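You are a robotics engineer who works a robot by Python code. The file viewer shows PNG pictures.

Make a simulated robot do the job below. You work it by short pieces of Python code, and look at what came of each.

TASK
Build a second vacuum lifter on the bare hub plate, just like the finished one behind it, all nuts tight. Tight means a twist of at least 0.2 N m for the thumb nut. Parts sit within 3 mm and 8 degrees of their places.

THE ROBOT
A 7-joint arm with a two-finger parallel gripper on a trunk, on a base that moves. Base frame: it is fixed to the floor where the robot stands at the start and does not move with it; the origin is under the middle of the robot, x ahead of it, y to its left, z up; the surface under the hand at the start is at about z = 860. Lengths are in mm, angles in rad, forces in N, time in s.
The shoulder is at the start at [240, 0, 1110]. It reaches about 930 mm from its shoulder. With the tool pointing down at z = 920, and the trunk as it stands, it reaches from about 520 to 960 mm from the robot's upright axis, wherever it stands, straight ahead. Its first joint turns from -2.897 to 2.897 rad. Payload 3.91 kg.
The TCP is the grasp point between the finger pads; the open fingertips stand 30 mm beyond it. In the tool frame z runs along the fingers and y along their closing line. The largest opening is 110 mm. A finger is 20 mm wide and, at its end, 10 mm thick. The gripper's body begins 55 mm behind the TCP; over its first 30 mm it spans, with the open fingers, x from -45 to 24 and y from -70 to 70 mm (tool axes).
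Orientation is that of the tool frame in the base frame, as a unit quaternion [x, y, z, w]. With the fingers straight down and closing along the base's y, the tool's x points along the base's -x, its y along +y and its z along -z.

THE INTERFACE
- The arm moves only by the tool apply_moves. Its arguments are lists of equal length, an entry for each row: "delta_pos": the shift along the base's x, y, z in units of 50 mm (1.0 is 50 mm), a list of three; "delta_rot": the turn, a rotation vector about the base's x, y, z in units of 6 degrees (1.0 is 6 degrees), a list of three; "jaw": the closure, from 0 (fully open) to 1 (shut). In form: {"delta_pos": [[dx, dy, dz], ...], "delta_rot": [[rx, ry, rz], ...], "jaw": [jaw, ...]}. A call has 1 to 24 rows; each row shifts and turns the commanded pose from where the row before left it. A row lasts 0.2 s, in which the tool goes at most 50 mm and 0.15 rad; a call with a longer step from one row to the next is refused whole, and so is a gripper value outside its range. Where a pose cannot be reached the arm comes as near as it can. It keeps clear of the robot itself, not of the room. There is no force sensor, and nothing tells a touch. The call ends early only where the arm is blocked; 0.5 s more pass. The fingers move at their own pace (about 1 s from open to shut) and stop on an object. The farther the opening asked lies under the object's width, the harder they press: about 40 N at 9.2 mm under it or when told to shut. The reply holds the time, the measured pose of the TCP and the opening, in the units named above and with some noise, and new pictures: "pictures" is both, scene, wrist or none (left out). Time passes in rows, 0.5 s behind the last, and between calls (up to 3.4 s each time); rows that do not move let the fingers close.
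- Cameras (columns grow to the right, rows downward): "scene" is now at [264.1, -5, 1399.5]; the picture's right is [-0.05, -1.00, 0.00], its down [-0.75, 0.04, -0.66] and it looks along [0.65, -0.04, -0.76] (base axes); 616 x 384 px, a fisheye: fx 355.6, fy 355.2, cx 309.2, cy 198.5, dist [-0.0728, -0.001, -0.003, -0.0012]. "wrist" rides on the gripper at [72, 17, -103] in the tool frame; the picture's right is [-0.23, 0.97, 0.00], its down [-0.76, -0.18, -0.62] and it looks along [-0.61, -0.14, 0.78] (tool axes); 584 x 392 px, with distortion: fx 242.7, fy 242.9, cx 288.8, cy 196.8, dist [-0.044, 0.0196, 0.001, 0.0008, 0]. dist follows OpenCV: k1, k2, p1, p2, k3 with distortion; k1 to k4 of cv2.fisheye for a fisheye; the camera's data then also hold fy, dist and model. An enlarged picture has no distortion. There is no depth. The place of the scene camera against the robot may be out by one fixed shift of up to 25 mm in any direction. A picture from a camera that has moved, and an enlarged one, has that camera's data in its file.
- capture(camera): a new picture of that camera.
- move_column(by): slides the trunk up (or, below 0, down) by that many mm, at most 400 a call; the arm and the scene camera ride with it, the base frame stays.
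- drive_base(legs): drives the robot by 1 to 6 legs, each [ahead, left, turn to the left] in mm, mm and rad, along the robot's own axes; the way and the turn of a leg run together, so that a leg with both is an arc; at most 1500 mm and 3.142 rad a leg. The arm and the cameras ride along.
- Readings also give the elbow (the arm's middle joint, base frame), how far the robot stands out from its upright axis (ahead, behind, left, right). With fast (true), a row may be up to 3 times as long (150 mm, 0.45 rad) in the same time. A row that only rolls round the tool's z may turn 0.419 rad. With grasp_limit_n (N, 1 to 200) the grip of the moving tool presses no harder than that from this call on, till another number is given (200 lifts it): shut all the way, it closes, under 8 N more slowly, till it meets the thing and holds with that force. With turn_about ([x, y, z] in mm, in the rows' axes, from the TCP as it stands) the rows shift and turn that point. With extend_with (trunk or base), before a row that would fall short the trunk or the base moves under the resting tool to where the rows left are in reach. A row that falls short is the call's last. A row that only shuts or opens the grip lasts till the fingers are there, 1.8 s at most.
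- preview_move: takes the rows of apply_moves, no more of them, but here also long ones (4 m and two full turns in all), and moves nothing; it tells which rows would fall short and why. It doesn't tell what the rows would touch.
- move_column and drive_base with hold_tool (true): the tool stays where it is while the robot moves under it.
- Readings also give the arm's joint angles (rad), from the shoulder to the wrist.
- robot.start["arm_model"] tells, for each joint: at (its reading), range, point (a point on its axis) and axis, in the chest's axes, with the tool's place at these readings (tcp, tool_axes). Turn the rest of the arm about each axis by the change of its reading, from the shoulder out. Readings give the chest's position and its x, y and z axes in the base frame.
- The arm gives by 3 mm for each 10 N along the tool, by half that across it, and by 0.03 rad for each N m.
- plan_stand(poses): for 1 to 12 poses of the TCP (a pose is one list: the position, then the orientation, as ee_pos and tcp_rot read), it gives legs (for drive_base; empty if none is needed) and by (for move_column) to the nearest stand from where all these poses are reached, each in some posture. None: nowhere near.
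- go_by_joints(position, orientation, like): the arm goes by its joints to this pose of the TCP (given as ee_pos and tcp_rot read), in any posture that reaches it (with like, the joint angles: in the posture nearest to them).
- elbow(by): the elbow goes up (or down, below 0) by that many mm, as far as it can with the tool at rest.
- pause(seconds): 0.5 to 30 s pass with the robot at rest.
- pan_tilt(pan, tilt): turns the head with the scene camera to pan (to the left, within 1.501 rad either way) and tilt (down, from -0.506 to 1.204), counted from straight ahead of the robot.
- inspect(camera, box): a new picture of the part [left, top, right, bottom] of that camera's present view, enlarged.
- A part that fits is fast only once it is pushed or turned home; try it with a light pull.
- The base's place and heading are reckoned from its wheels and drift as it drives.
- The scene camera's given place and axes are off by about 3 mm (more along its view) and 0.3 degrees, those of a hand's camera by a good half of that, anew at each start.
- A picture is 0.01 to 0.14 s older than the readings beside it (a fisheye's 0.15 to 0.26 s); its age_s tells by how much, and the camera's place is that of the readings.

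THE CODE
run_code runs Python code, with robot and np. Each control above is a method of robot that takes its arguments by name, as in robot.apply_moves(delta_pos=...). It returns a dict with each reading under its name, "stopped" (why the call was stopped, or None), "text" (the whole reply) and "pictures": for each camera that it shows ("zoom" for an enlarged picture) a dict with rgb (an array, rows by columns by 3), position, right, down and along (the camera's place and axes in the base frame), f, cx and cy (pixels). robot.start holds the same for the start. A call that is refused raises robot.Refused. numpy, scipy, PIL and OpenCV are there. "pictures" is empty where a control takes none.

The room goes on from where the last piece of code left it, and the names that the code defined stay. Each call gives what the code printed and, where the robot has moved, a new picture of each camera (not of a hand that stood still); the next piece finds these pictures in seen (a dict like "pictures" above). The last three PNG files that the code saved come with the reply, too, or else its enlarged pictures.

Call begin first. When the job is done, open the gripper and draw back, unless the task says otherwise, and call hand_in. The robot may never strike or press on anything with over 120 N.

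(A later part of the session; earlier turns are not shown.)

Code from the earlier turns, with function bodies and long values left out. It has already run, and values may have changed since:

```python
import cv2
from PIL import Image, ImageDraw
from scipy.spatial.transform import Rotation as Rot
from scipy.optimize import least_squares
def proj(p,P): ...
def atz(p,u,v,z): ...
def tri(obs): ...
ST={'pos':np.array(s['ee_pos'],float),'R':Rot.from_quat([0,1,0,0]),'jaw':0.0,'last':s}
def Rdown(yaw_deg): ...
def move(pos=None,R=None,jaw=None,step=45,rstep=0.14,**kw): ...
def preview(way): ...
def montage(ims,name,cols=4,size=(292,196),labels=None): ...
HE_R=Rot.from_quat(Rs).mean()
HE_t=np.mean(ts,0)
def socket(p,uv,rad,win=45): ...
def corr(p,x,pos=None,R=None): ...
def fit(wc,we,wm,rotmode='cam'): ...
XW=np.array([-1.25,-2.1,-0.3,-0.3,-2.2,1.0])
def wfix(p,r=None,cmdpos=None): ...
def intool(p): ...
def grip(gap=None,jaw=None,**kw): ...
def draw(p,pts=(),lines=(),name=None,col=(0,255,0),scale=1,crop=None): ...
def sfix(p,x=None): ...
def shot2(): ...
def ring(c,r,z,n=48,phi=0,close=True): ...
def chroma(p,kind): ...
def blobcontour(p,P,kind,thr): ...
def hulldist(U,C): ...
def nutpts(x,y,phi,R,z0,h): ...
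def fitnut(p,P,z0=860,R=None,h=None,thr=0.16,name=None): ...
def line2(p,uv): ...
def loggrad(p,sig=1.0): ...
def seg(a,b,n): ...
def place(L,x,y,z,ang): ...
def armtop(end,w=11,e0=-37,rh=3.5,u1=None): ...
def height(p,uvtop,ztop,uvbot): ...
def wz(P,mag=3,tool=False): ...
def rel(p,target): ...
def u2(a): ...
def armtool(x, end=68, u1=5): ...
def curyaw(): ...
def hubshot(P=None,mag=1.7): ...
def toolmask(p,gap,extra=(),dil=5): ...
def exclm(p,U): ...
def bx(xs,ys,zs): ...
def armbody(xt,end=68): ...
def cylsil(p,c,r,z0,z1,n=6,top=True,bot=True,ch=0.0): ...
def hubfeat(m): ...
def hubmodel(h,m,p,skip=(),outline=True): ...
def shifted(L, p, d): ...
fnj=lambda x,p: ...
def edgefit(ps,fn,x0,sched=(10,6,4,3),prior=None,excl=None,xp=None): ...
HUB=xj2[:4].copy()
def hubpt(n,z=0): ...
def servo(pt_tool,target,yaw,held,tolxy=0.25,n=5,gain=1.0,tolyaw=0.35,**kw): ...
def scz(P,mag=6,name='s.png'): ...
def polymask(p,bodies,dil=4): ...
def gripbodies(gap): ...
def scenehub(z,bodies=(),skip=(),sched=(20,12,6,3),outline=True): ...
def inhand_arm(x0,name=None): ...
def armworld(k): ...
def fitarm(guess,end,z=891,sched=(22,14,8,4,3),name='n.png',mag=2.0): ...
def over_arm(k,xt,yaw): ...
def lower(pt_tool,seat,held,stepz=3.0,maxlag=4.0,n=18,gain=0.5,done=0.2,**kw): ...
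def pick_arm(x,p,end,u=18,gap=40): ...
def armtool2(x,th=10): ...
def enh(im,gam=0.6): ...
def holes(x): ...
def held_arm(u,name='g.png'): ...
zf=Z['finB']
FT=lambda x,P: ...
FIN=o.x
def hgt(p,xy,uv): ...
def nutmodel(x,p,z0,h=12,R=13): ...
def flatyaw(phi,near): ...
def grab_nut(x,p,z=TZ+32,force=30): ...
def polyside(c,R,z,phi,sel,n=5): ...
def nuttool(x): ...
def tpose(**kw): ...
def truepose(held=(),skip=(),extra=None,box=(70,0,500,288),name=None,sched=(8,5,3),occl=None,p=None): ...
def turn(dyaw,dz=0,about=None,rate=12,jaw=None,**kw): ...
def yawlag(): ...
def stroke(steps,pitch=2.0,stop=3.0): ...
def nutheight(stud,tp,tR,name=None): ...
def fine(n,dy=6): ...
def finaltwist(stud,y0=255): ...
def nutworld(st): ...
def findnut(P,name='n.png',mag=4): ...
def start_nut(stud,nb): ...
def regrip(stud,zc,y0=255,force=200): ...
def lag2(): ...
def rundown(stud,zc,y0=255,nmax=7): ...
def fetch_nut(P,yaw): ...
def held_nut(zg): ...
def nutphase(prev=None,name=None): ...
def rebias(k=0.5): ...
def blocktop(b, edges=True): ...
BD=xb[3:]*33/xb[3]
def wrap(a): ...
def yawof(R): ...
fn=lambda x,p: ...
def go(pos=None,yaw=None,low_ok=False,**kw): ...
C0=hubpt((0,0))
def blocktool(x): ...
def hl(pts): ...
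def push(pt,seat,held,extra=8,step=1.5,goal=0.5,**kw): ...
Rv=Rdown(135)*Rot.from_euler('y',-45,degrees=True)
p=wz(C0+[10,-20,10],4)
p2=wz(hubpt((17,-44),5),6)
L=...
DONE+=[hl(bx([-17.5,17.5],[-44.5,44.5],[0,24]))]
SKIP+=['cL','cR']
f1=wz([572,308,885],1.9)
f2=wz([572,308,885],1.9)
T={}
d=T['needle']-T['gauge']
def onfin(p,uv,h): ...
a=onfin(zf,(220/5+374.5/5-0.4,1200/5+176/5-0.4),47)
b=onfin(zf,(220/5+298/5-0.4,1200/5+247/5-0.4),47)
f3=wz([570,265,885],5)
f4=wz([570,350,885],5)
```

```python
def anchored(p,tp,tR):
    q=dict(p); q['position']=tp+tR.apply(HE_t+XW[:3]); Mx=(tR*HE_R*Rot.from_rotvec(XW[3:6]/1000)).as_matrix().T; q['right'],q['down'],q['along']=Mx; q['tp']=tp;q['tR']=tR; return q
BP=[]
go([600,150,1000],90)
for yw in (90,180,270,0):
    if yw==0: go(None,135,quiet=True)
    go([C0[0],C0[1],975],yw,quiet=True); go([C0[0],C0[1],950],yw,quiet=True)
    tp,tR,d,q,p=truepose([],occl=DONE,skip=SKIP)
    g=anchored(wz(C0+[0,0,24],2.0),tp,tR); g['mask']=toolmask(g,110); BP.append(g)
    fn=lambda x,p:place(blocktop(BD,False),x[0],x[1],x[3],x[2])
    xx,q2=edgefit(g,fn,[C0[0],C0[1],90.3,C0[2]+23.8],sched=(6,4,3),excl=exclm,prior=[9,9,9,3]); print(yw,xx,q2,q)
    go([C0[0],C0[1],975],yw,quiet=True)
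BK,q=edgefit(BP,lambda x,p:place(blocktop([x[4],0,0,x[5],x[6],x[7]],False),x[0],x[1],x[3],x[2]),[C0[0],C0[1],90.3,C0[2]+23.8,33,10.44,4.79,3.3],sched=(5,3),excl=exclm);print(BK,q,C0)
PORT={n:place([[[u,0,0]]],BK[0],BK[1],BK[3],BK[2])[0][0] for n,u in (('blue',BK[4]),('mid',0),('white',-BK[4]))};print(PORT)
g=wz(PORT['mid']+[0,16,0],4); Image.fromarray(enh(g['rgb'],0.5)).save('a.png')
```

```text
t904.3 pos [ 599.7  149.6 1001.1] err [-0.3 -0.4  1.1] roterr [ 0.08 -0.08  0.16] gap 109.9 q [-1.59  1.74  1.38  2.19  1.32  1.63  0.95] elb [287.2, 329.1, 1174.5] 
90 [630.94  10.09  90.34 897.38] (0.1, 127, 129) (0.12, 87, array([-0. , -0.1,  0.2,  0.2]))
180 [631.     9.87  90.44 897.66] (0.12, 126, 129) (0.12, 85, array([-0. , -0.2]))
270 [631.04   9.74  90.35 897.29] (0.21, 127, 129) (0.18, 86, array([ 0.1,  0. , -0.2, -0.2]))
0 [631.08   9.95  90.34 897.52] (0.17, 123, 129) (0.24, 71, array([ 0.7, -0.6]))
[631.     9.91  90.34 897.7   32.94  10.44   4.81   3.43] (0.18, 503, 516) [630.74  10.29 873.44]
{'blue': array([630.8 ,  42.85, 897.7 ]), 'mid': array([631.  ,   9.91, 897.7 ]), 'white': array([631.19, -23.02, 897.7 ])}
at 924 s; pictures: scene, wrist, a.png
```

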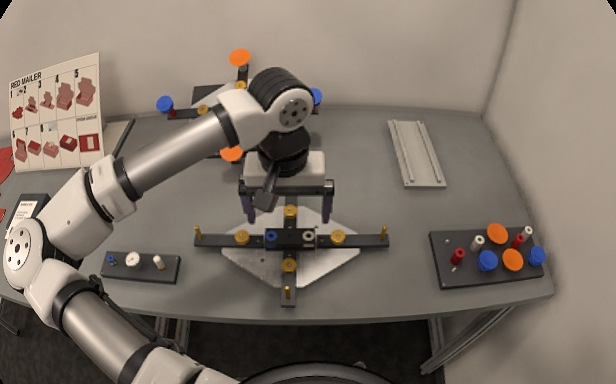

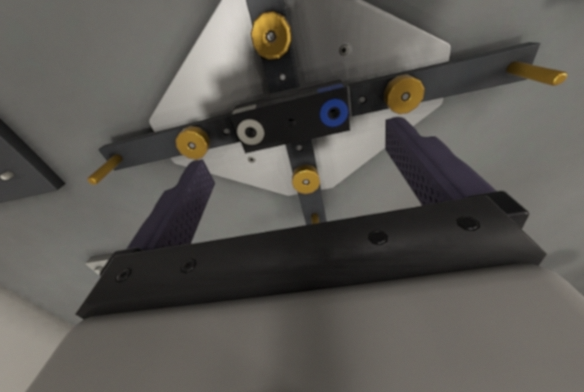

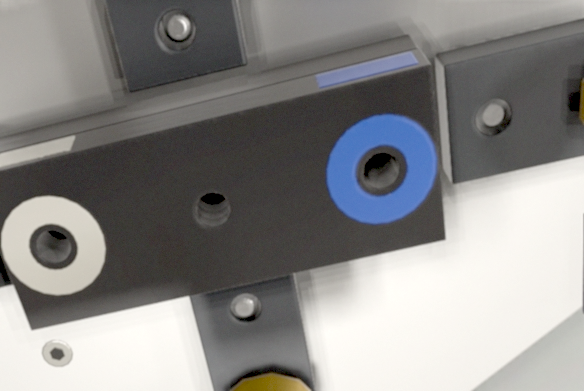

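```python
def fitcircles(p,c,z,radii,sched=(14,8,4,3),name=None,freez=0.01,rp=0.3,arc=None):
    def fn(x,p):
        L=[ring(x[:2],r,x[2],40) for r in x[3:]]
        return L
    x,q=edgefit(p,fn,np.r_[c[0],c[1],z,radii],sched=sched,excl=exclm,prior=np.r_[9,9,freez,[rp]*len(radii)])
    if name: draw(p,[],fn(x,p),name)
    return x,q
go([600,200,990],60); go([571.8,358,975],90,jaw=1-34/110); rebias()
go([571.8,358,935],step=15)
p=wz([571.8,358,890],6)
xf,q=fitcircles(p,[571.8,358],892.8,[7.0,2.7],sched=(22,14,8,4,3),name='n.png');print(xf,q,p['tp'])
```

```text
t925.9 pos [600.8 201.7 990.2] err [0.8 1.7 0.2] roterr [-0.36 -0.07  0.  ] gap 109.9 q [-1.65  1.62  1.37  2.11  1.42  1.71  1.61] elb [270.0, 337.3, 1135.0] 
t927.4 pos [572.2 359.3 973.6] err [ 0.4  1.3 -1.4] roterr [ 0.08 -0.24 -0.  ] gap 34.0 q [-1.8   1.61  1.42  1.82  1.49  1.7   1.54] elb [214.9, 333.4, 1130.7] 
t928.4 pos [573.  357.9 934.9] err [ 1.2 -0.1 -0.1] roterr [ 0.24 -0.08  0.  ] gap 34.0 q [-1.8   1.57  1.48  1.84  1.55  1.65  1.54] elb [212.1, 334.1, 1110.2] 
[571.32 357.26 892.8    6.91   2.76] (0.57, 82, 82) [572.89 358.04 935.09]
at 928 s; pictures: scene, wrist, n.png
```

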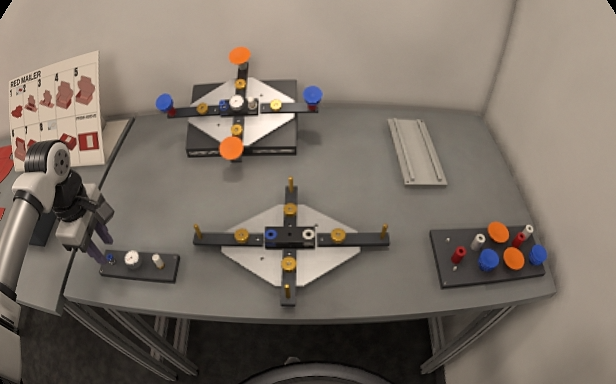

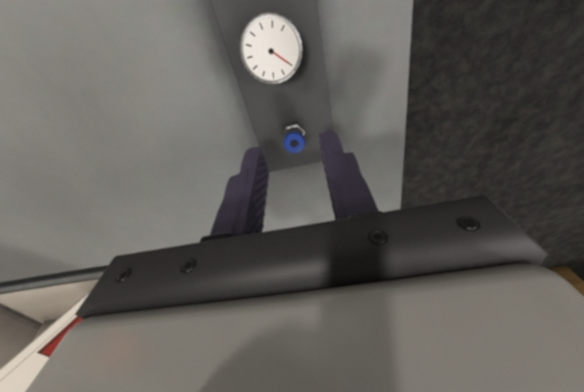

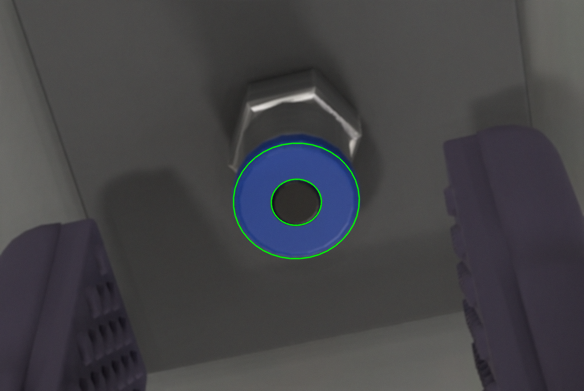

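```python
def centre_on(c,ztop,radii,ztcp,mag=6,n=4,tol=0.35,name='n.png',**kw):
    for i in range(n):
        p=wz([c[0],c[1],ztop],mag); p['mask']=toolmask(p,ST['last']['finger_gap'],dil=2)
        x,q=fitcircles(p,c,ztop,radii,name=name,**kw); c=x[:2]
        e=np.array([c[0],c[1],ztcp])-p['tp']; print(' centre e',e,x[3:],q)
        if (np.linalg.norm(e[:2])<tol and abs(e[2])<1.0) or i==n-1: return x,p
        move(ST['pos']+e*(0.7 if np.linalg.norm(e)<3 else 1),step=7,quiet=True)
x,p=centre_on(xf,892.8,[7.0,2.75],910.0)
r=grip(jaw=1,grasp_limit_n=200)
zg=wfix(robot.capture(camera='wrist')['pictures']['wrist'])['tp'][2]
for i in range(3):
    r=move(ST['pos']+[0,0,3],step=2)
move(ST['pos']+[0,0,12],step=4)
g=wz([0,0,28],6,tool=True); Image.fromarray(enh(g['rgb'],0.7)).save('g.png')
```

```text
centre e [ -1.58  -0.79 -25.09] [6.92 2.76] (0.61, 82, 82)
 centre e [0.49 0.12 0.42] [6.89 2.71] (0.72, 82, 82)
 centre e [0.24 0.42 0.25] [6.93 2.72] (0.76, 82, 82)
 centre e [ 0.3   0.66 -0.78] [6.96 2.72] (0.76, 82, 82)
t931.2 pos [572.2 357.1 911.2] err [ 1.47 -0.48  0.82] roterr [ 0.24 -0.24  0.  ] gap 12.2 q [-1.81  1.54  1.52  1.84  1.59  1.62  1.53] elb [210.8, 336.1, 1097.5] 
t931.8 pos [572.6 356.6 913.6] err [ 1.87 -0.98  0.22] roterr [ 0.24 -0.24  0.  ] gap 12.2 q [-1.81  1.54  1.52  1.84  1.59  1.62  1.53] elb [210.4, 334.1, 1098.4] 
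t932.6 pos [571.1 357.4 916.4] err [ 0.37 -0.18  0.02] roterr [ 0.24 -0.24  0.  ] gap 12.2 q [-1.81  1.55  1.51  1.84  1.58  1.63  1.53] elb [211.7, 331.6, 1100.0] 
t933.2 pos [573.  357.8 917.8] err [ 2.27  0.22 -1.58] roterr [ 0.24 -0.24  0.  ] gap 12.2 q [-1.81  1.55  1.51  1.84  1.58  1.63  1.53] elb [209.2, 336.9, 1100.9] 
t934.1 pos [571.9 356.6 929.8] err [ 1.17 -0.98 -1.58] roterr [ 0.24 -0.24  0.  ] gap 12.2 q [-1.81  1.57  1.49  1.84  1.56  1.64  1.53] elb [210.5, 335.5, 1106.8]
at 934 s; pictures: scene, wrist, n.png, g.png
```

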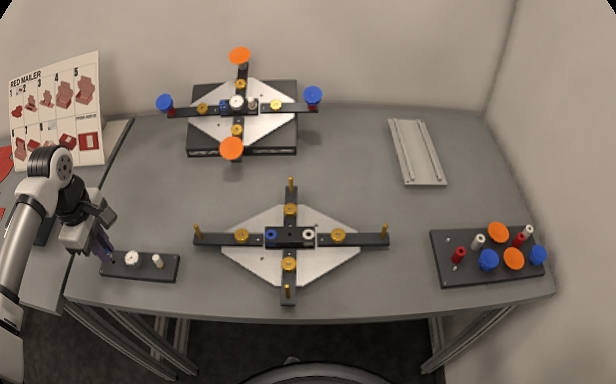

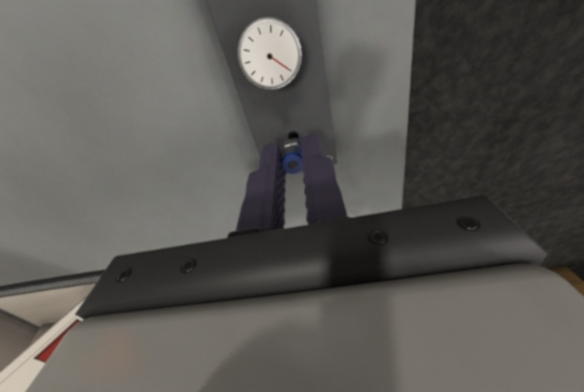

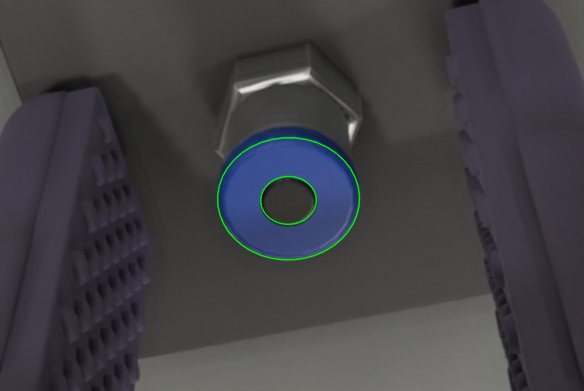

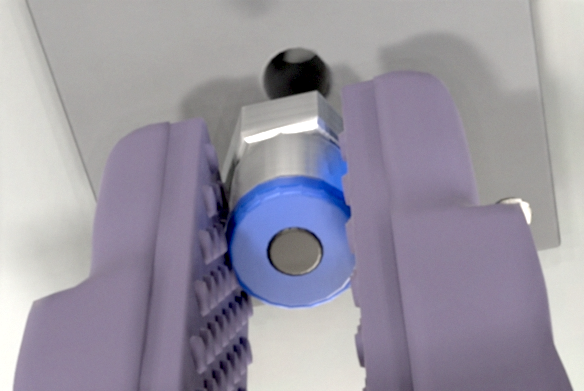

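```python
move(ST['pos']+[0,0,70],step=25)
go([680,30,1040],90); rebias()
Rs_=Rot.from_euler('y',28,degrees=True)*Rdown(90)
preview([([680,0,1040],Rs_)])
move([680,0,1040],Rs_,rstep=0.1)
w=wfix(robot.capture(camera='wrist')['pictures']['wrist'])
zs=scz(w['tp']+w['tR'].apply([0,0,35]),name=None)
u=proj(zs,w['tp']+w['tR'].apply([0,0,35])); print(u)
Image.fromarray(cv2.resize(zs['rgb'][int(u[1])-110:int(u[1])+110,int(u[0])-110:int(u[0])+110],None,fx=3,fy=3,interpolation=cv2.INTER_CUBIC)).save('s.png')
```

```text
t935.2 pos [ 570.8  358.4 1002.2] err [0.07 0.82 0.82] roterr [ 0.24 -0.24  0.  ] gap 12.2 q [-1.8   1.65  1.39  1.81  1.45  1.72  1.54] elb [216.0, 333.7, 1146.7] 
t937.6 pos [ 679.8   25.9 1039. ] err [-0.2 -4.1 -1. ] roterr [ 0.24 -0.24  0.  ] gap 12.2 q [-1.17  1.81  1.36  2.02  1.26  1.65  0.68] elb [428.0, 282.6, 1205.1] 
every row is in reach
t939.0 pos [ 680.3    1.  1040.6] err [0.3 1.  0.6] roterr [-0.22 -0.1   0.14] gap 12.2 q [-0.93  1.87  1.55  1.71  0.91  1.89  0.73] elb [499.0, 227.6, 1214.4] 
[312.23 313.97]
at 939 s; pictures: scene, wrist, s.png
```

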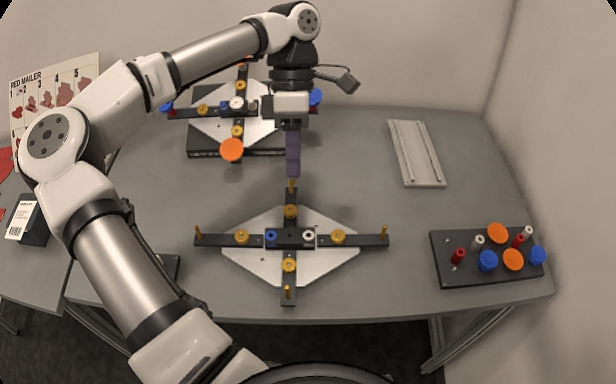

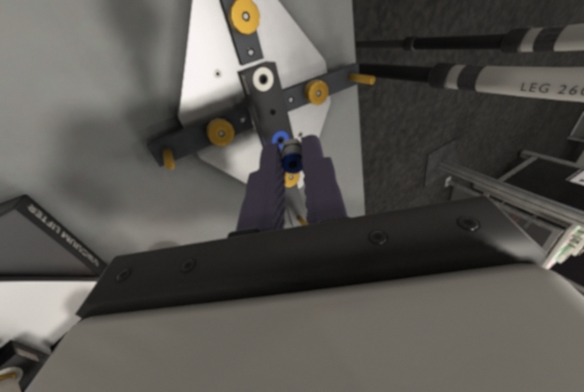

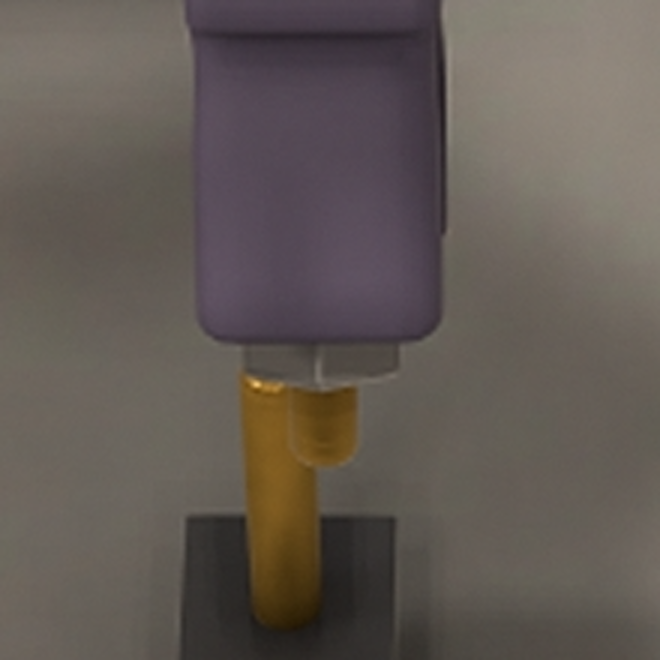

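```python
move([680,0,1040],Rdown(90),rstep=0.1)
go([PORT['blue'][0],PORT['blue'][1],985],90+HUB[3]); rebias()
g=wz([0,0,18],6,tool=True); g['mask']=toolmask(g,12.2,dil=2)
xi,q=fitcircles(g,[0,0],zg-892.8,[2.75],name='g.png');print(xi,q,zg)
sh=np.array([(xi[0]-0.25)/2,xi[1],zg-872.5]); fitbody=[bx([-9,9],[-9,9],[xi[2],sh[2]+10])]; print(sh)
go([PORT['blue'][0],PORT['blue'][1],PORT['blue'][2]+sh[2]+17],step=15)
tp,tR,p=servo(sh+[0,0,9.5],PORT['blue']+[0,0,2],None,fitbody,occl=DONE,skip=SKIP,gain=0.7,n=6,name='n.png')
e,lag=lower(sh,PORT['blue'],fitbody,stepz=1.8,occl=DONE,skip=SKIP,gain=0.3,done=-0.8,maxlag=3.5,n=14)
z=scz(PORT['blue'])
```

```text
t940.4 pos [ 679.3    0.3 1040.5] err [-0.7  0.3  0.5] roterr [-0.32 -0.32  0.  ] gap 12.2 q [-1.14  1.91  1.41  2.03  1.2   1.55  0.65] elb [435.0, 267.1, 1234.5] 
t941.5 pos [630.6  44.5 985.1] err [-0.2   1.65  0.1 ] roterr [-0.32 -0.16 -0.29] gap 12.2 q [-1.33  1.83  1.46  2.22  1.29  1.49  0.68] elb [378.6, 306.5, 1208.7] 
[-0.51  0.16 18.18  2.75] (0.16, 41, 41) 910.9755567312454
[-0.38  0.16 38.48]
t942.5 pos [630.1  42.7 953. ] err [-0.7  -0.15 -0.17] roterr [-0.24 -0.08 -0.46] gap 12.2 q [-1.32  1.8   1.54  2.24  1.37  1.45  0.66] elb [382.0, 309.2, 1194.5] 
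 e [ 0.83 -0.21 -5.31] yaw 0.00 tilt [ 0.15 -0.23] d [-0.33 -0.07 -0.26 -0.1  -0.66  2.13] (0.09, 81, array([-0.1,  0. ,  0.4,  0.3]))
 e [-0.49 -0.61 -2.16] yaw 0.00 tilt [ 0.2  -0.35] d [-0.26  0.3   0.51  0.66 -0.35  0.6 ] (0.1, 80, array([0.1, 0.1, 0.3, 0.2]))
 e [-0.35 -0.1  -1.02] yaw 0.00 tilt [ 0.23 -0.29] d [ 0.29  0.47  0.01 -0.06 -0.33  2.42] (0.1, 79, array([-0.1, -0.3,  0.2,  0.5]))
 e [-0.35  0.17 -0.31] yaw 0.00 tilt [ 0.19 -0.25] d [ 0.45  0.15  0.56  0.16 -0.42  2.25] (0.11, 79, array([-0. ,  0.1,  0.4,  0.4]))
 e [-0.33  0.31  0.04] yaw 0.00 tilt [ 0.21 -0.27] d [ 0.52  0.05  0.26 -0.13 -0.65  1.62] (0.08, 79, array([-0.1, -0. ,  0.4,  0.2]))
 e [-0.34  0.31  0.01] yaw 0.00 tilt [ 0.21 -0.27] d [ 0.6  -0.05  0.28 -0.07 -0.74  1.62] (0.07, 79, array([-0.2,  0. ,  0.2,  0.3]))
 e [ 0.31 -0.25 11.47] lag 0.0 yaw 90.44 (0.07, 79)
 e [-0.83 -0.15  9.59] lag -0.1 yaw 90.44 (0.14, 79)
 e [-0.06 -0.07  7.36] lag -0.5 yaw 90.47 (0.11, 80)
 e [-0.31  0.27  5.06] lag -1.0 yaw 90.50 (0.12, 79)
 e [-0.04  0.31  4.04] lag -0.2 yaw 90.49 (0.09, 80)
 e [0.   0.25 1.65] lag -0.8 yaw 90.49 (0.1, 79)
 e [-0.03  0.24  0.22] lag -0.5 yaw 90.45 (0.11, 80)
 e [-0.06  0.31 -0.66] lag -0.5 yaw 90.45 (0.11, 79)
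 e [ 0.55  0.47 -0.8 ] lag -0.7 yaw 90.43 (0.1, 79)
 e [ 0.16  0.03 -0.44] lag -0.6 yaw 90.48 (0.11, 80)
 e [-0.29 -0.01 -0.04] lag 0.0 yaw 90.47 (0.09, 79)
 e [-0.35 -0.01 -0.4 ] lag 0.2 yaw 90.47 (0.13, 78)
 e [-0.33  0.02 -0.95] lag -0.1 yaw 90.49 (0.09, 78)
at 951 s; pictures: scene, wrist, g.png, n.png, s.png
```

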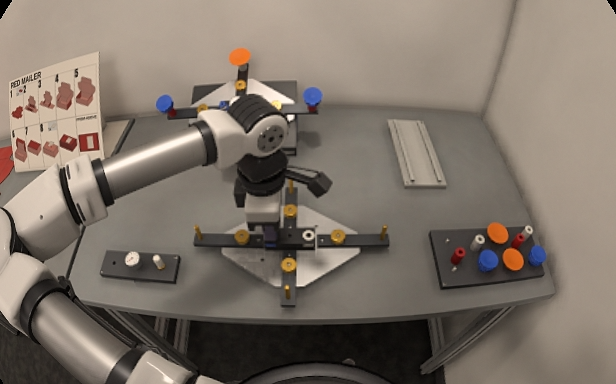

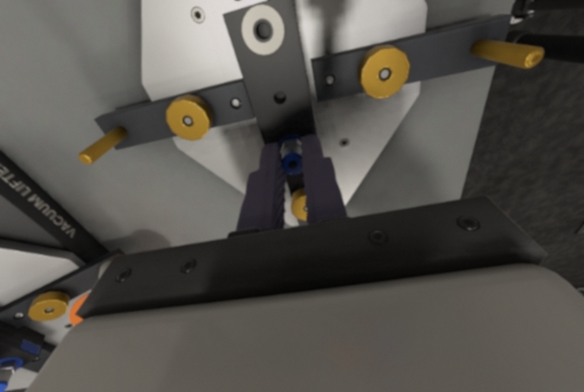

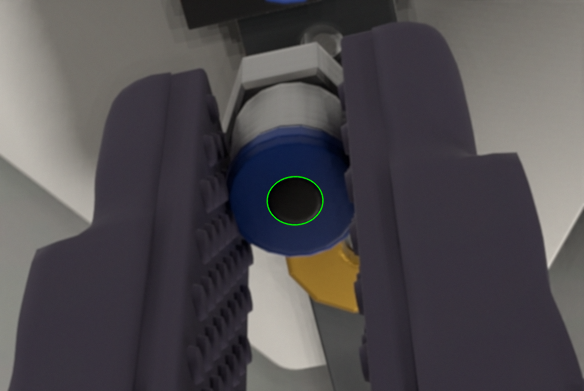

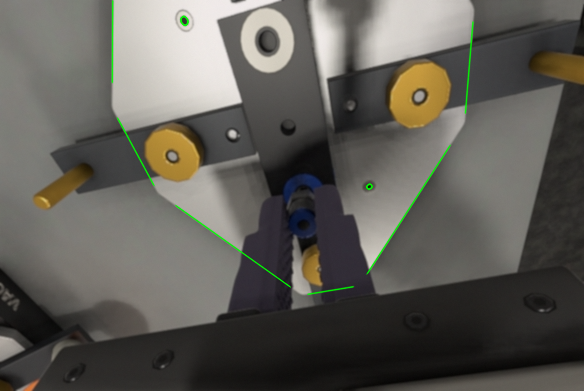

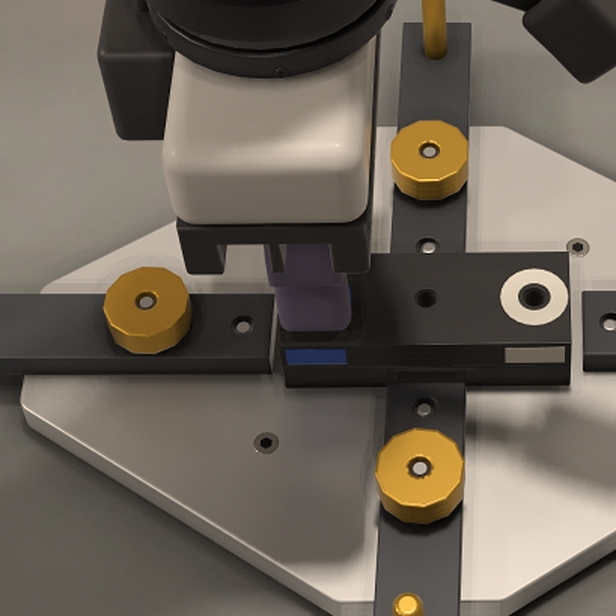

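```python
e=push(sh,PORT['blue'],fitbody,extra=7.5,goal=-5,occl=DONE,skip=SKIP)
g=wz([0,0,18],6,tool=True); g['mask']=toolmask(g,12.2,dil=2)
print(fitcircles(g,[0,0],xi[2],[2.75],name='g.png'))
def pulltest(pt,seat,held,ups=(1.5,1.5,1.5),**kw):
    tp,tR,d,q,p=truepose(held,**kw); z0=tp[2]
    move([ST['pos'][0],ST['pos'][1],tp[2]],step=3,quiet=True,tol=20)
    for u in ups:
        move(ST['pos']+[0,0,u],step=2,quiet=True,tol=20)
        tp,tR,d,q,p=truepose(held,**kw); e=tp+tR.apply(pt)-seat; print(' pull e',e,'cmd-true %.1f'%(ST['pos'][2]-tp[2]))
        if tp[2]>z0+1.2: return False
    return True
print(pulltest(sh,PORT['blue'],fitbody,occl=DONE,skip=SKIP))
```

```text
e [-0.33  0.02 -0.95] cmd-true -0.5 read [-0.1   0.08 -0.07] (0.1, 78)
 e [-0.33  0.03 -1.  ] cmd-true -1.9 read [-0.1   0.08  1.33] (0.1, 78)
 e [-0.35  0.05 -1.14] cmd-true -3.3 read [-0.2   0.08  2.73] (0.08, 78)
 e [-0.31  0.07 -1.16] cmd-true -4.7 read [-0.2   0.08  4.23] (0.07, 78)
 e [-0.3   0.08 -1.22] cmd-true -6.2 read [-0.1   0.08  5.63] (0.1, 78)
 e [-0.18  0.08 -1.25] cmd-true -7.7 read [-0.1   0.08  7.13] (0.08, 78)
(array([-0.51,  0.17, 18.18,  2.76]), (0.1, 41, 41))
 pull e [-0.24  0.07  0.02] cmd-true 0.2
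False
at 954 s; pictures: scene, wrist, g.png
```

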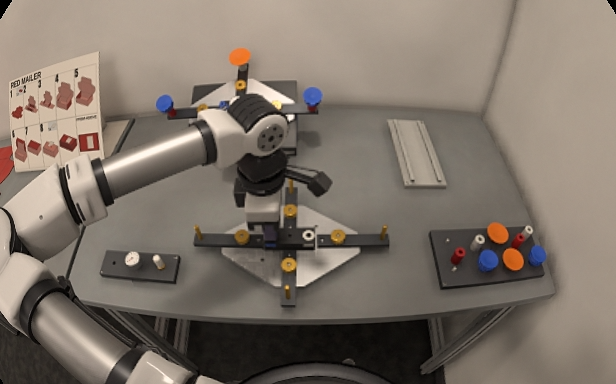

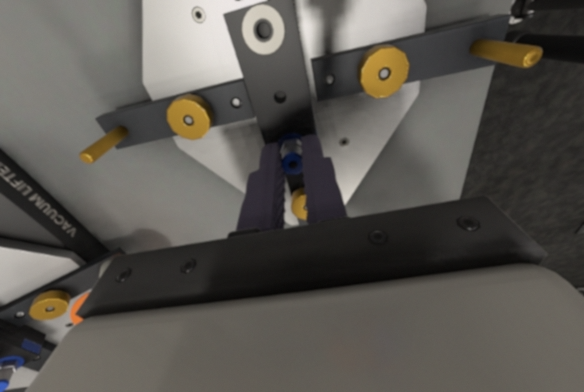

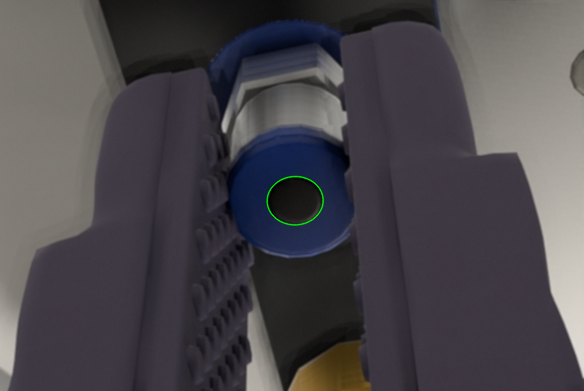

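```python
move(ST['pos']+[0,0,2.5],step=2)
tp,tR,d,q,p=truepose(fitbody,occl=DONE,skip=SKIP); print(tp+tR.apply(sh)-PORT['blue'],'cmd-true',ST['pos'][2]-tp[2])
z1=scz(PORT['blue'],name=None)
move(ST['pos']+[0,0,-7],step=2)
tp,tR,d,q,p=truepose(fitbody,occl=DONE,skip=SKIP); print(tp+tR.apply(sh)-PORT['blue'],'cmd-true',ST['pos'][2]-tp[2])
z2=scz(PORT['blue'],name=None)
montage([enh(zz_['rgb'][220:420,230:600],0.6) for zz_ in (z1,z2)],'s.png',cols=1,size=(740,400))
```

```text
t954.6 pos [631.4  43.8 938.7] err [ 0.8   1.68 -0.24] roterr [-0.24 -0.08  0.03] gap 12.2 q [-1.31  1.79  1.58  2.24  1.4   1.43  0.65] elb [387.9, 305.6, 1187.9] 
[0.98 0.34 2.64] cmd-true 0.12554561600802572
t955.5 pos [630.2  43.3 936.1] err [-0.4   1.18  4.16] roterr [-0.24 -0.24  0.03] gap 12.2 q [-1.31  1.78  1.59  2.25  1.41  1.42  0.64] elb [386.8, 308.1, 1187.4] 
[ 0.26  0.24 -1.1 ] cmd-true -3.1364826390225744
at 956 s; pictures: scene, wrist, s.png
```

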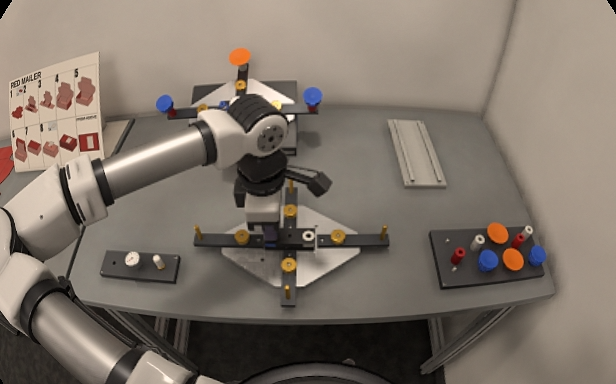

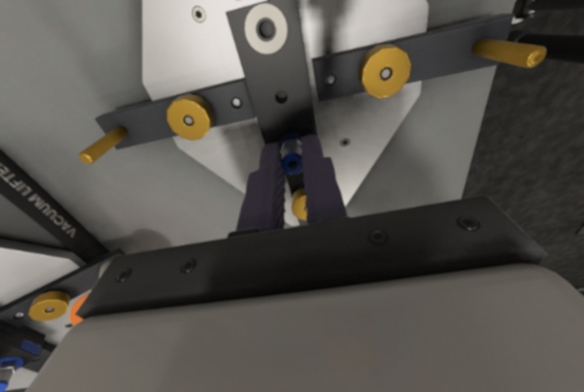

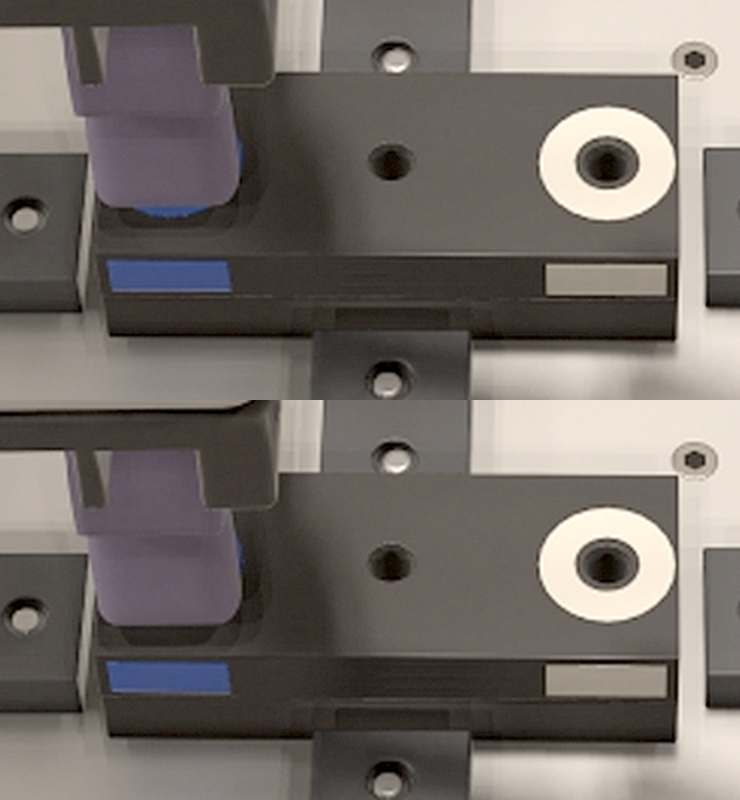

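```python
Ls=[]
for i in range(4):
    turn(-22.5,about=sh,rate=6,quiet=True,tol=12); Ls.append(lag2())
tp,tR,d,q,p=truepose(fitbody,occl=DONE,skip=SKIP); print(np.round(Ls,2),tp+tR.apply(sh)-PORT['blue'])
print(pulltest(sh,PORT['blue'],fitbody,occl=DONE,skip=SKIP))
g=wz([0,0,28],6,tool=True); Image.fromarray(enh(g['rgb'],0.7)).save('g.png')
turn(90,about=sh,rate=6,tol=12)
e=push(sh,PORT['blue'],fitbody,extra=4.5,goal=-5,occl=DONE,skip=SKIP)
tp,tR,d,q,p=truepose(fitbody,occl=DONE,skip=SKIP); print(yawof(tR))
move([ST['pos'][0],ST['pos'][1],tp[2]-0.5],step=3,tol=12)
grip(26)
move(ST['pos']+[0,0,25],step=8,quiet=True); move(ST['pos']+[0,0,40],step=25); rebias()
z=scz(PORT['blue'])
```

```text
[0.04 0.12 0.08 0.19] [ 1.32 -0.71 -1.49]
 pull e [ 1.36 -0.76 -0.9 ] cmd-true 0.9
 pull e [ 1.37 -0.88  0.75] cmd-true 0.8
False
t964.8 pos [630.2  42.2 938.6] err [-0.4   0.08  0.89] roterr [-0.16 -0.16  0.27] gap 12.2 q [-1.31  1.81  1.59  2.25  1.4   1.4   0.64] elb [387.7, 304.1, 1193.5] 
 e [-0.43  0.1   1.71] cmd-true -0.2 read [-0.4   0.08  0.89] (0.11, 80)
 e [-0.09  0.13  0.32] cmd-true -0.3 read [-0.1   0.18 -0.11] (0.13, 79)
 e [ 0.59  0.21 -0.97] cmd-true -0.5 read [0.4  0.48 1.39] (0.08, 79)
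 e [ 0.12  0.19 -1.11] cmd-true -1.9 read [0.   0.48 2.79] (0.1, 79)
90.4266608579639
t966.5 pos [630.6  42.6 936. ] err [0.   0.48 1.44] roterr [-0.16 -0.16  0.19] gap 12.2 q [-1.31  1.81  1.6   2.24  1.4   1.4   0.64] elb [384.2, 305.3, 1194.9] 
t967.3 pos [629.1  42.1 934.2] err [-1.5  -0.02 -0.36] roterr [-0.16 -0.16  0.19] gap 25.2 q [-1.31  1.81  1.6   2.25  1.41  1.4   0.64] elb [387.9, 302.4, 1193.5] 
t969.3 pos [ 630.7   42.6 1001.2] err [0.1  0.48 1.64] roterr [-0.16 -0.16  0.19] gap 25.2 q [-1.33  1.88  1.44  2.21  1.25  1.49  0.68] elb [374.6, 297.9, 1222.7]
at 969 s; pictures: scene, wrist, g.png, s.png
```

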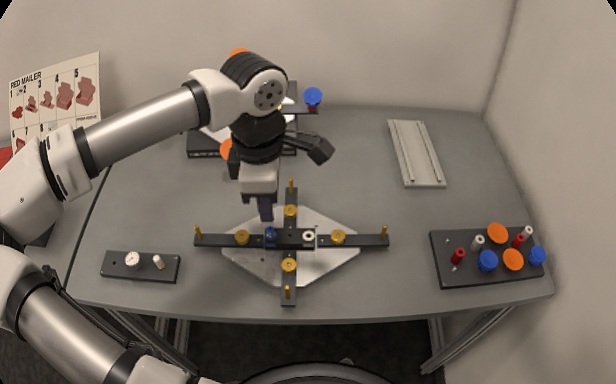

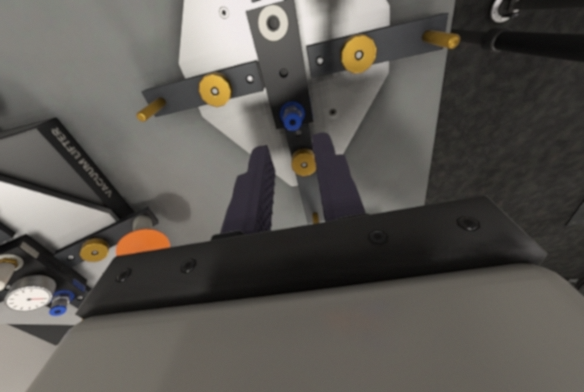

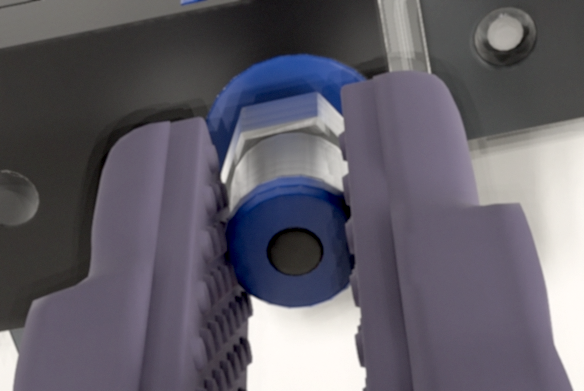

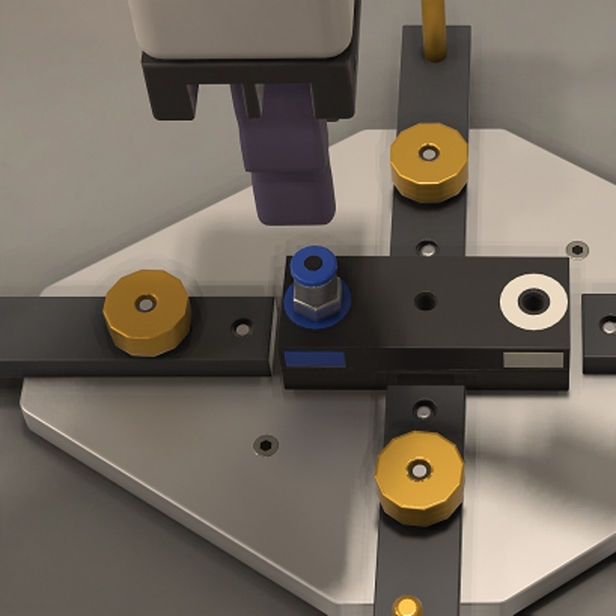

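```python
def cylbody(c,r,z0,z1): return [np.r_[ring(c,r,z0,12),ring(c,r,z1,12)]]
FITS=cylbody(PORT['blue'],9,897.6,919); DONE+=FITS
def ports(name=None):
    global BK,PORT
    tp,tR,d,q,p=truepose([],occl=DONE,skip=SKIP)
    g=anchored(wz(C0+[0,-6,24],2.0),tp,tR); g['mask']=toolmask(g,ST['last']['finger_gap'])|polymask(g,FITS,2)
    fn=lambda x,p:place(blocktop([33,43.7,17,10.44,4.8,3.43],True),x[0],x[1],897.6,x[2])
    xx,q2=edgefit(g,fn,BK[:3],sched=(5,4,3),excl=exclm,prior=[9,9,9]); BK[:3]=xx
    PORT={n:place([[[u,0,0]]],xx[0],xx[1],897.6,xx[2])[0][0] for n,u in (('blue',33),('mid',0),('white',-33))};print(xx,q2,PORT)
    if name: draw(g,[],fn(xx,g),name)
go([C0[0],C0[1],965],jaw=1-60/110); ports()
go([600,200,990],90); go([571.7,302.7,975],90.3,jaw=1-46/110); rebias()
go([571.7,302.7,938],step=15)
x,p=centre_on([571.5,302.3],896.3,[16.0,1.3],912.5,mag=4,sched=(14,8,4,3))
```

```text
t970.3 pos [631.2  11.4 962.9] err [ 0.46  1.11 -2.1 ] roterr [-0.16 -0.16  0.19] gap 59.4 q [-1.24  1.85  1.53  2.25  1.32  1.42  0.57] elb [403.6, 292.0, 1211.8] 
[630.69  10.13  89.43] (0.26, 141, 189) {'blue': array([631.02,  43.13, 897.6 ]), 'mid': array([630.69,  10.13, 897.6 ]), 'white': array([630.36, -22.87, 897.6 ])}
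t971.8 pos [599.8 200.6 989.6] err [-0.2  0.6 -0.4] roterr [-0.24 -0.24  0.49] gap 59.4 q [-1.68  1.81  1.47  2.12  1.31  1.53  1.11] elb [261.6, 327.7, 1197.7] 
t972.8 pos [571.9 302.5 974.8] err [ 0.2 -0.2 -0.2] roterr [-0.4  -0.08 -0.14] gap 46.6 q [-1.81  1.76  1.51  1.97  1.37  1.55  1.41] elb [209.1, 331.2, 1177.8] 
t973.8 pos [571.4 302.5 937.8] err [-0.3 -0.2 -0.2] roterr [-0.16 -0.32 -0.14] gap 46.6 q [-1.81  1.71  1.58  1.99  1.44  1.5   1.4 ] elb [212.9, 331.2, 1162.1] 
 centre e [  0.05   1.17 -25.62] [15.84  1.36] (0.3, 82, 82)
 centre e [0.39 1.09 0.88] [15.81  1.38] (0.37, 82, 82)
 centre e [ 0.37 -0.61  0.32] [15.82  1.39] (0.36, 82, 82)
 centre e [-0.55 -0.1   0.09] [15.82  1.39] (0.33, 82, 82)
at 976 s; pictures: scene, wrist, n.png
```

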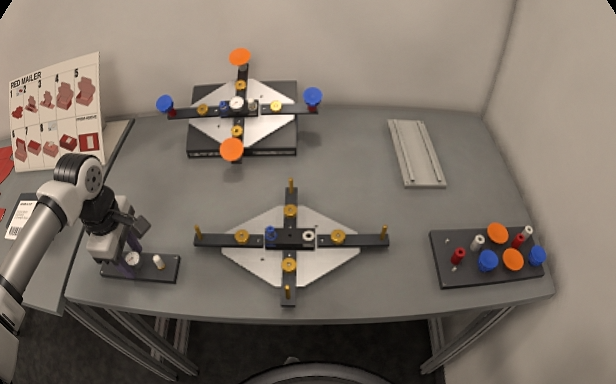

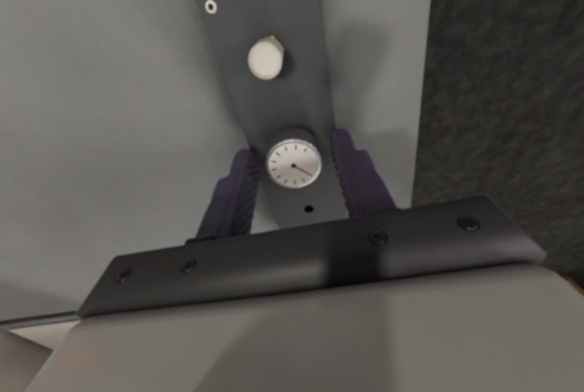

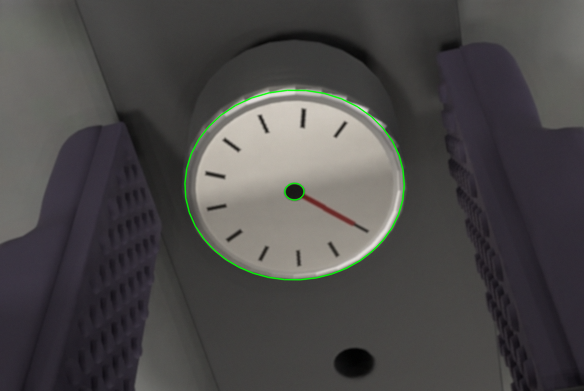

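```python
def grip_lift(force=200,lo=5,hi=40,up=22):
    r=grip(jaw=1,grasp_limit_n=force); assert lo<r['finger_gap']<hi
    zg=wfix(robot.capture(camera='wrist')['pictures']['wrist'])['tp'][2]
    move(ST['pos']+[0,0,up],step=2.5); move(ST['pos']+[0,0,65],step=25); return zg
def sideview(zc=35,name='s.png'):
    y=curyaw(); move([680,0,1040],Rot.from_euler('y',28,degrees=True)*Rdown(y),rstep=0.1)
    w=wfix(robot.capture(camera='wrist')['pictures']['wrist']); P=w['tp']+w['tR'].apply([0,0,zc])
    zs=scz(P,name=None); u=proj(zs,P)
    Image.fromarray(enh(cv2.resize(zs['rgb'][int(u[1])-110:int(u[1])+110,int(u[0])-110:int(u[0])+110],None,fx=3,fy=3,interpolation=cv2.INTER_CUBIC),0.7)).save(name)
    move([680,0,1040],Rdown(y),rstep=0.1); return zs,w
zg=grip_lift(lo=28,hi=34)
go([680,30,1040],90)
zs,w=sideview()
g=wz([0,0,17],4,tool=True); g['mask']=toolmask(g,30,dil=2)
xi,q=fitcircles(g,[0,0],zg-896.3,[15.82,1.38],name='g.png');print(xi,q,zg)
def needle(g,c,z):
    m=chroma(g,'red')>0.15; yy,xx=np.nonzero(m); P=np.array([atz(g,a,b,z) for a,b in zip(xx[::3],yy[::3])]); P=P[np.linalg.norm(P[:,:2]-c[:2],axis=1)<13]
    d=(P[:,:2]-c[:2]).mean(0); return np.degrees(np.arctan2(d[1],d[0]))
an=needle(g,xi,xi[2]); v=Rdown(90).apply(u2(an)); print('needle in tool',an,'world at yaw 90',np.degrees(np.arctan2(v[1],v[0])))
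```

```text
t977.0 pos [571.5 304.1 911.8] err [-0.79 -0.11 -1.43] roterr [-0.16 -0.16 -0.14] gap 30.5 q [-1.81  1.68  1.63  1.99  1.49  1.47  1.4 ] elb [210.4, 335.9, 1148.6] 
t979.1 pos [572.8 304.  934.5] err [ 0.51 -0.21 -0.73] roterr [-0.16 -0.32 -0.14] gap 30.5 q [-1.81  1.71  1.59  1.98  1.44  1.5   1.4 ] elb [208.5, 332.5, 1161.0] 
t980.2 pos [572.3 302.5 997.2] err [ 0.01 -1.71 -3.03] roterr [-0.16 -0.16 -0.14] gap 30.5 q [-1.81  1.77  1.47  1.96  1.34  1.58  1.41] elb [209.7, 326.8, 1191.0] 
t982.4 pos [ 681.1   28.3 1038.8] err [ 1.1 -1.7 -1.2] roterr [-0.16 -0.16  0.16] gap 30.5 q [-1.19  1.88  1.4   2.02  1.22  1.58  0.71] elb [420.1, 280.5, 1227.9] 
t984.0 pos [ 681.1   -0.6 1038.5] err [ 1.1 -0.6 -1.5] roterr [-0.26 -0.1  -0.02] gap 30.5 q [-0.92  1.86  1.55  1.71  0.92  1.89  0.73] elb [499.2, 229.7, 1217.3] 
t985.3 pos [ 680.8   -1.4 1039.2] err [ 0.8 -1.4 -0.8] roterr [-0.4  -0.24 -0.24] gap 30.5 q [-1.13  1.89  1.4   2.03  1.21  1.56  0.65] elb [434.7, 273.0, 1232.4] 
[ 0.39 -0.05 16.04 14.33  1.37] (0.13, 75, 82) 912.3408102010224
needle in tool 134.4392737661949 world at yaw 90 135.5607262338051
at 985 s; pictures: scene, wrist, s.png, g.png
```

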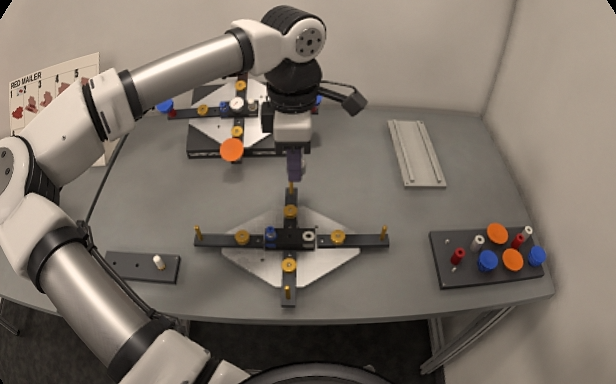

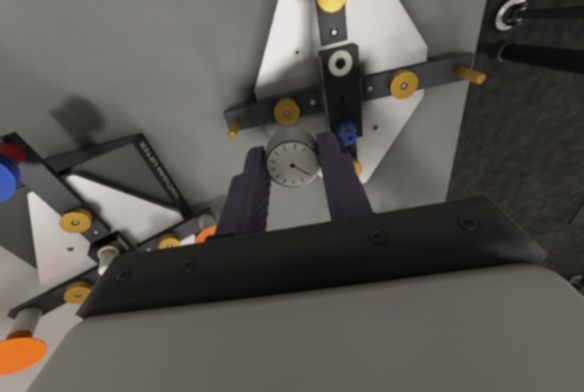

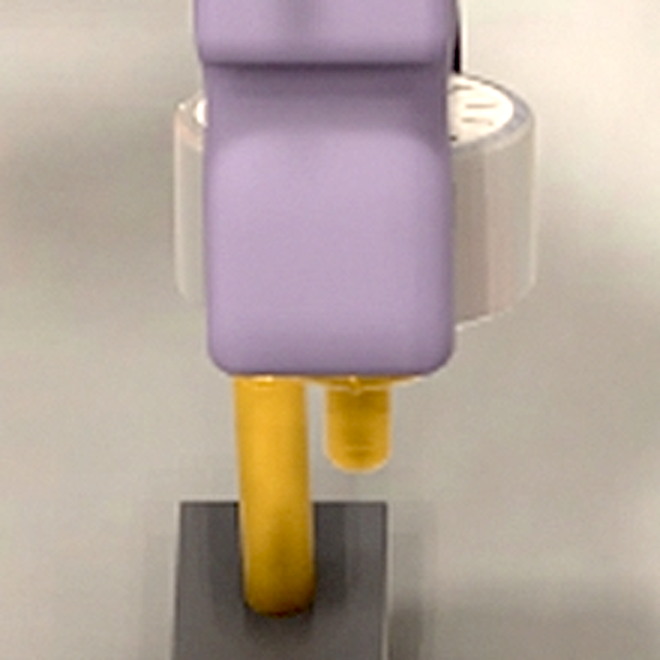

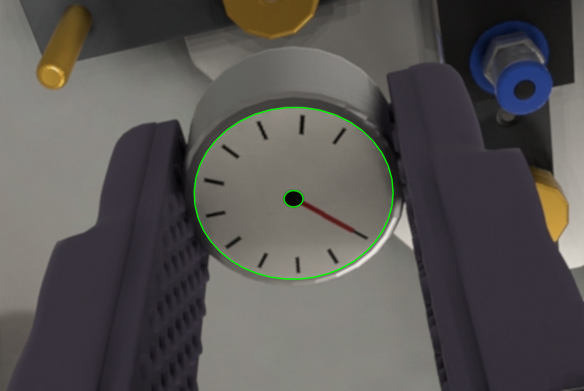

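```python
def seat_part(sh,seat,body,yaw,lead=9.5,fin=6,stepz=1.8,clear=17):
    go([seat[0],seat[1],seat[2]+sh[2]+60],yaw); rebias()
    go([seat[0],seat[1],seat[2]+sh[2]+clear],step=15)
    tp,tR,p=servo(sh+[0,0,lead],seat+[0,0,2.2],None,body,occl=DONE,skip=SKIP,gain=0.65,n=6,name='n.png',tolxy=0.3)
    e,lag=lower(sh,seat,body,stepz=stepz,occl=DONE,skip=SKIP,gain=0.25,done=0.8,maxlag=3.5,n=24)
    if e[2]<2.5: e=push(sh,seat,body,extra=fin,goal=-5,occl=DONE,skip=SKIP)
    return e
def let_go(gap,body):
    tp,tR,d,q,p=truepose(body,occl=DONE,skip=SKIP)
    move([ST['pos'][0],ST['pos'][1],tp[2]-0.5],step=3,tol=15,quiet=True)
    grip(gap)
    move(ST['pos']+[0,0,28],step=7,quiet=True); move(ST['pos']+[0,0,40],step=25); rebias()
sh=np.array([0.75,0.0,zg-873.0]); gbody=[bx([-17,17],[-17,17],[15,sh[2]+10])]
e=seat_part(sh,PORT['mid'],gbody,90.0)
```

```text
t986.2 pos [631.3  11.6 996.1] err [ 0.61  1.47 -0.84] roterr [-0.4  -0.08 -0.24] gap 30.5 q [-1.25  1.85  1.44  2.23  1.27  1.5   0.59] elb [401.1, 291.7, 1212.9] 
t987.2 pos [629.5  10.3 953.6] err [-1.19  0.17 -0.34] roterr [-0.4  -0.08 -0.24] gap 30.5 q [-1.24  1.8   1.54  2.25  1.36  1.44  0.57] elb [410.5, 293.2, 1195.9] 
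 e [-0.73  0.63 -5.46] yaw 0.00 tilt [ 0.07 -0.37] d [ 0.83  0.33 -0.03  0.33  0.19  1.57] (0.14, 53, array([ 0.1, -0.1]))
 e [ 0.66  0.86 -1.63] yaw 0.00 tilt [ 0.05 -0.41] d [-0.25 -0.31  0.09  0.32  0.51  1.32] (0.16, 54, array([-0.1, -0. ]))
 e [-0.15 -0.29 -0.46] yaw 0.00 tilt [-0.01  0.12] d [-0.27 -0.15  0.08 -0.03  0.52  2.04] (0.09, 54, array([ 0.1, -0.1]))
 e [-0.16 -0.21 -0.34] yaw 0.00 tilt [0.06 0.14] d [-0.27 -0.18  0.03  0.34  1.05  2.13] (0.13, 54, array([0.1, 0. ]))
 e [ 0.16  0.18 12.03] lag 0.0 yaw 89.92 (0.13, 54)
 e [ 0.17 -0.44 10.58] lag 0.4 yaw 89.90 (0.11, 54)
 e [ 0.21 -0.01  8.89] lag 0.5 yaw 89.89 (0.09, 54)
 e [ 0.23 -0.11  7.  ] lag 0.4 yaw 89.90 (0.14, 54)
 e [-0.29  0.51  5.02] lag 0.2 yaw 89.90 (0.07, 54)
 e [-0.17  0.4   4.12] lag 1.1 yaw 89.94 (0.09, 54)
 e [-0.15  0.41  2.11] lag 0.9 yaw 89.93 (0.13, 54)
 e [-0.19  0.48  0.57] lag 1.1 yaw 89.93 (0.06, 54)
 e [-0.19  0.49  0.57] cmd-true -1.1 read [-1.51 -0.07  0.87] (0.06, 54)
 e [-0.27  0.5  -1.15] cmd-true -0.9 read [0.09 0.53 1.27] (0.07, 54)
 e [ 0.01  0.87 -1.21] cmd-true -2.3 read [0.29 0.93 2.97] (0.08, 53)
 e [-0.01  0.9  -1.29] cmd-true -3.7 read [0.19 1.03 4.37] (0.07, 53)
 e [-0.    0.9  -1.35] cmd-true -5.2 read [0.19 1.03 5.87] (0.1, 53)
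at 994 s; pictures: scene, wrist, n.png
```

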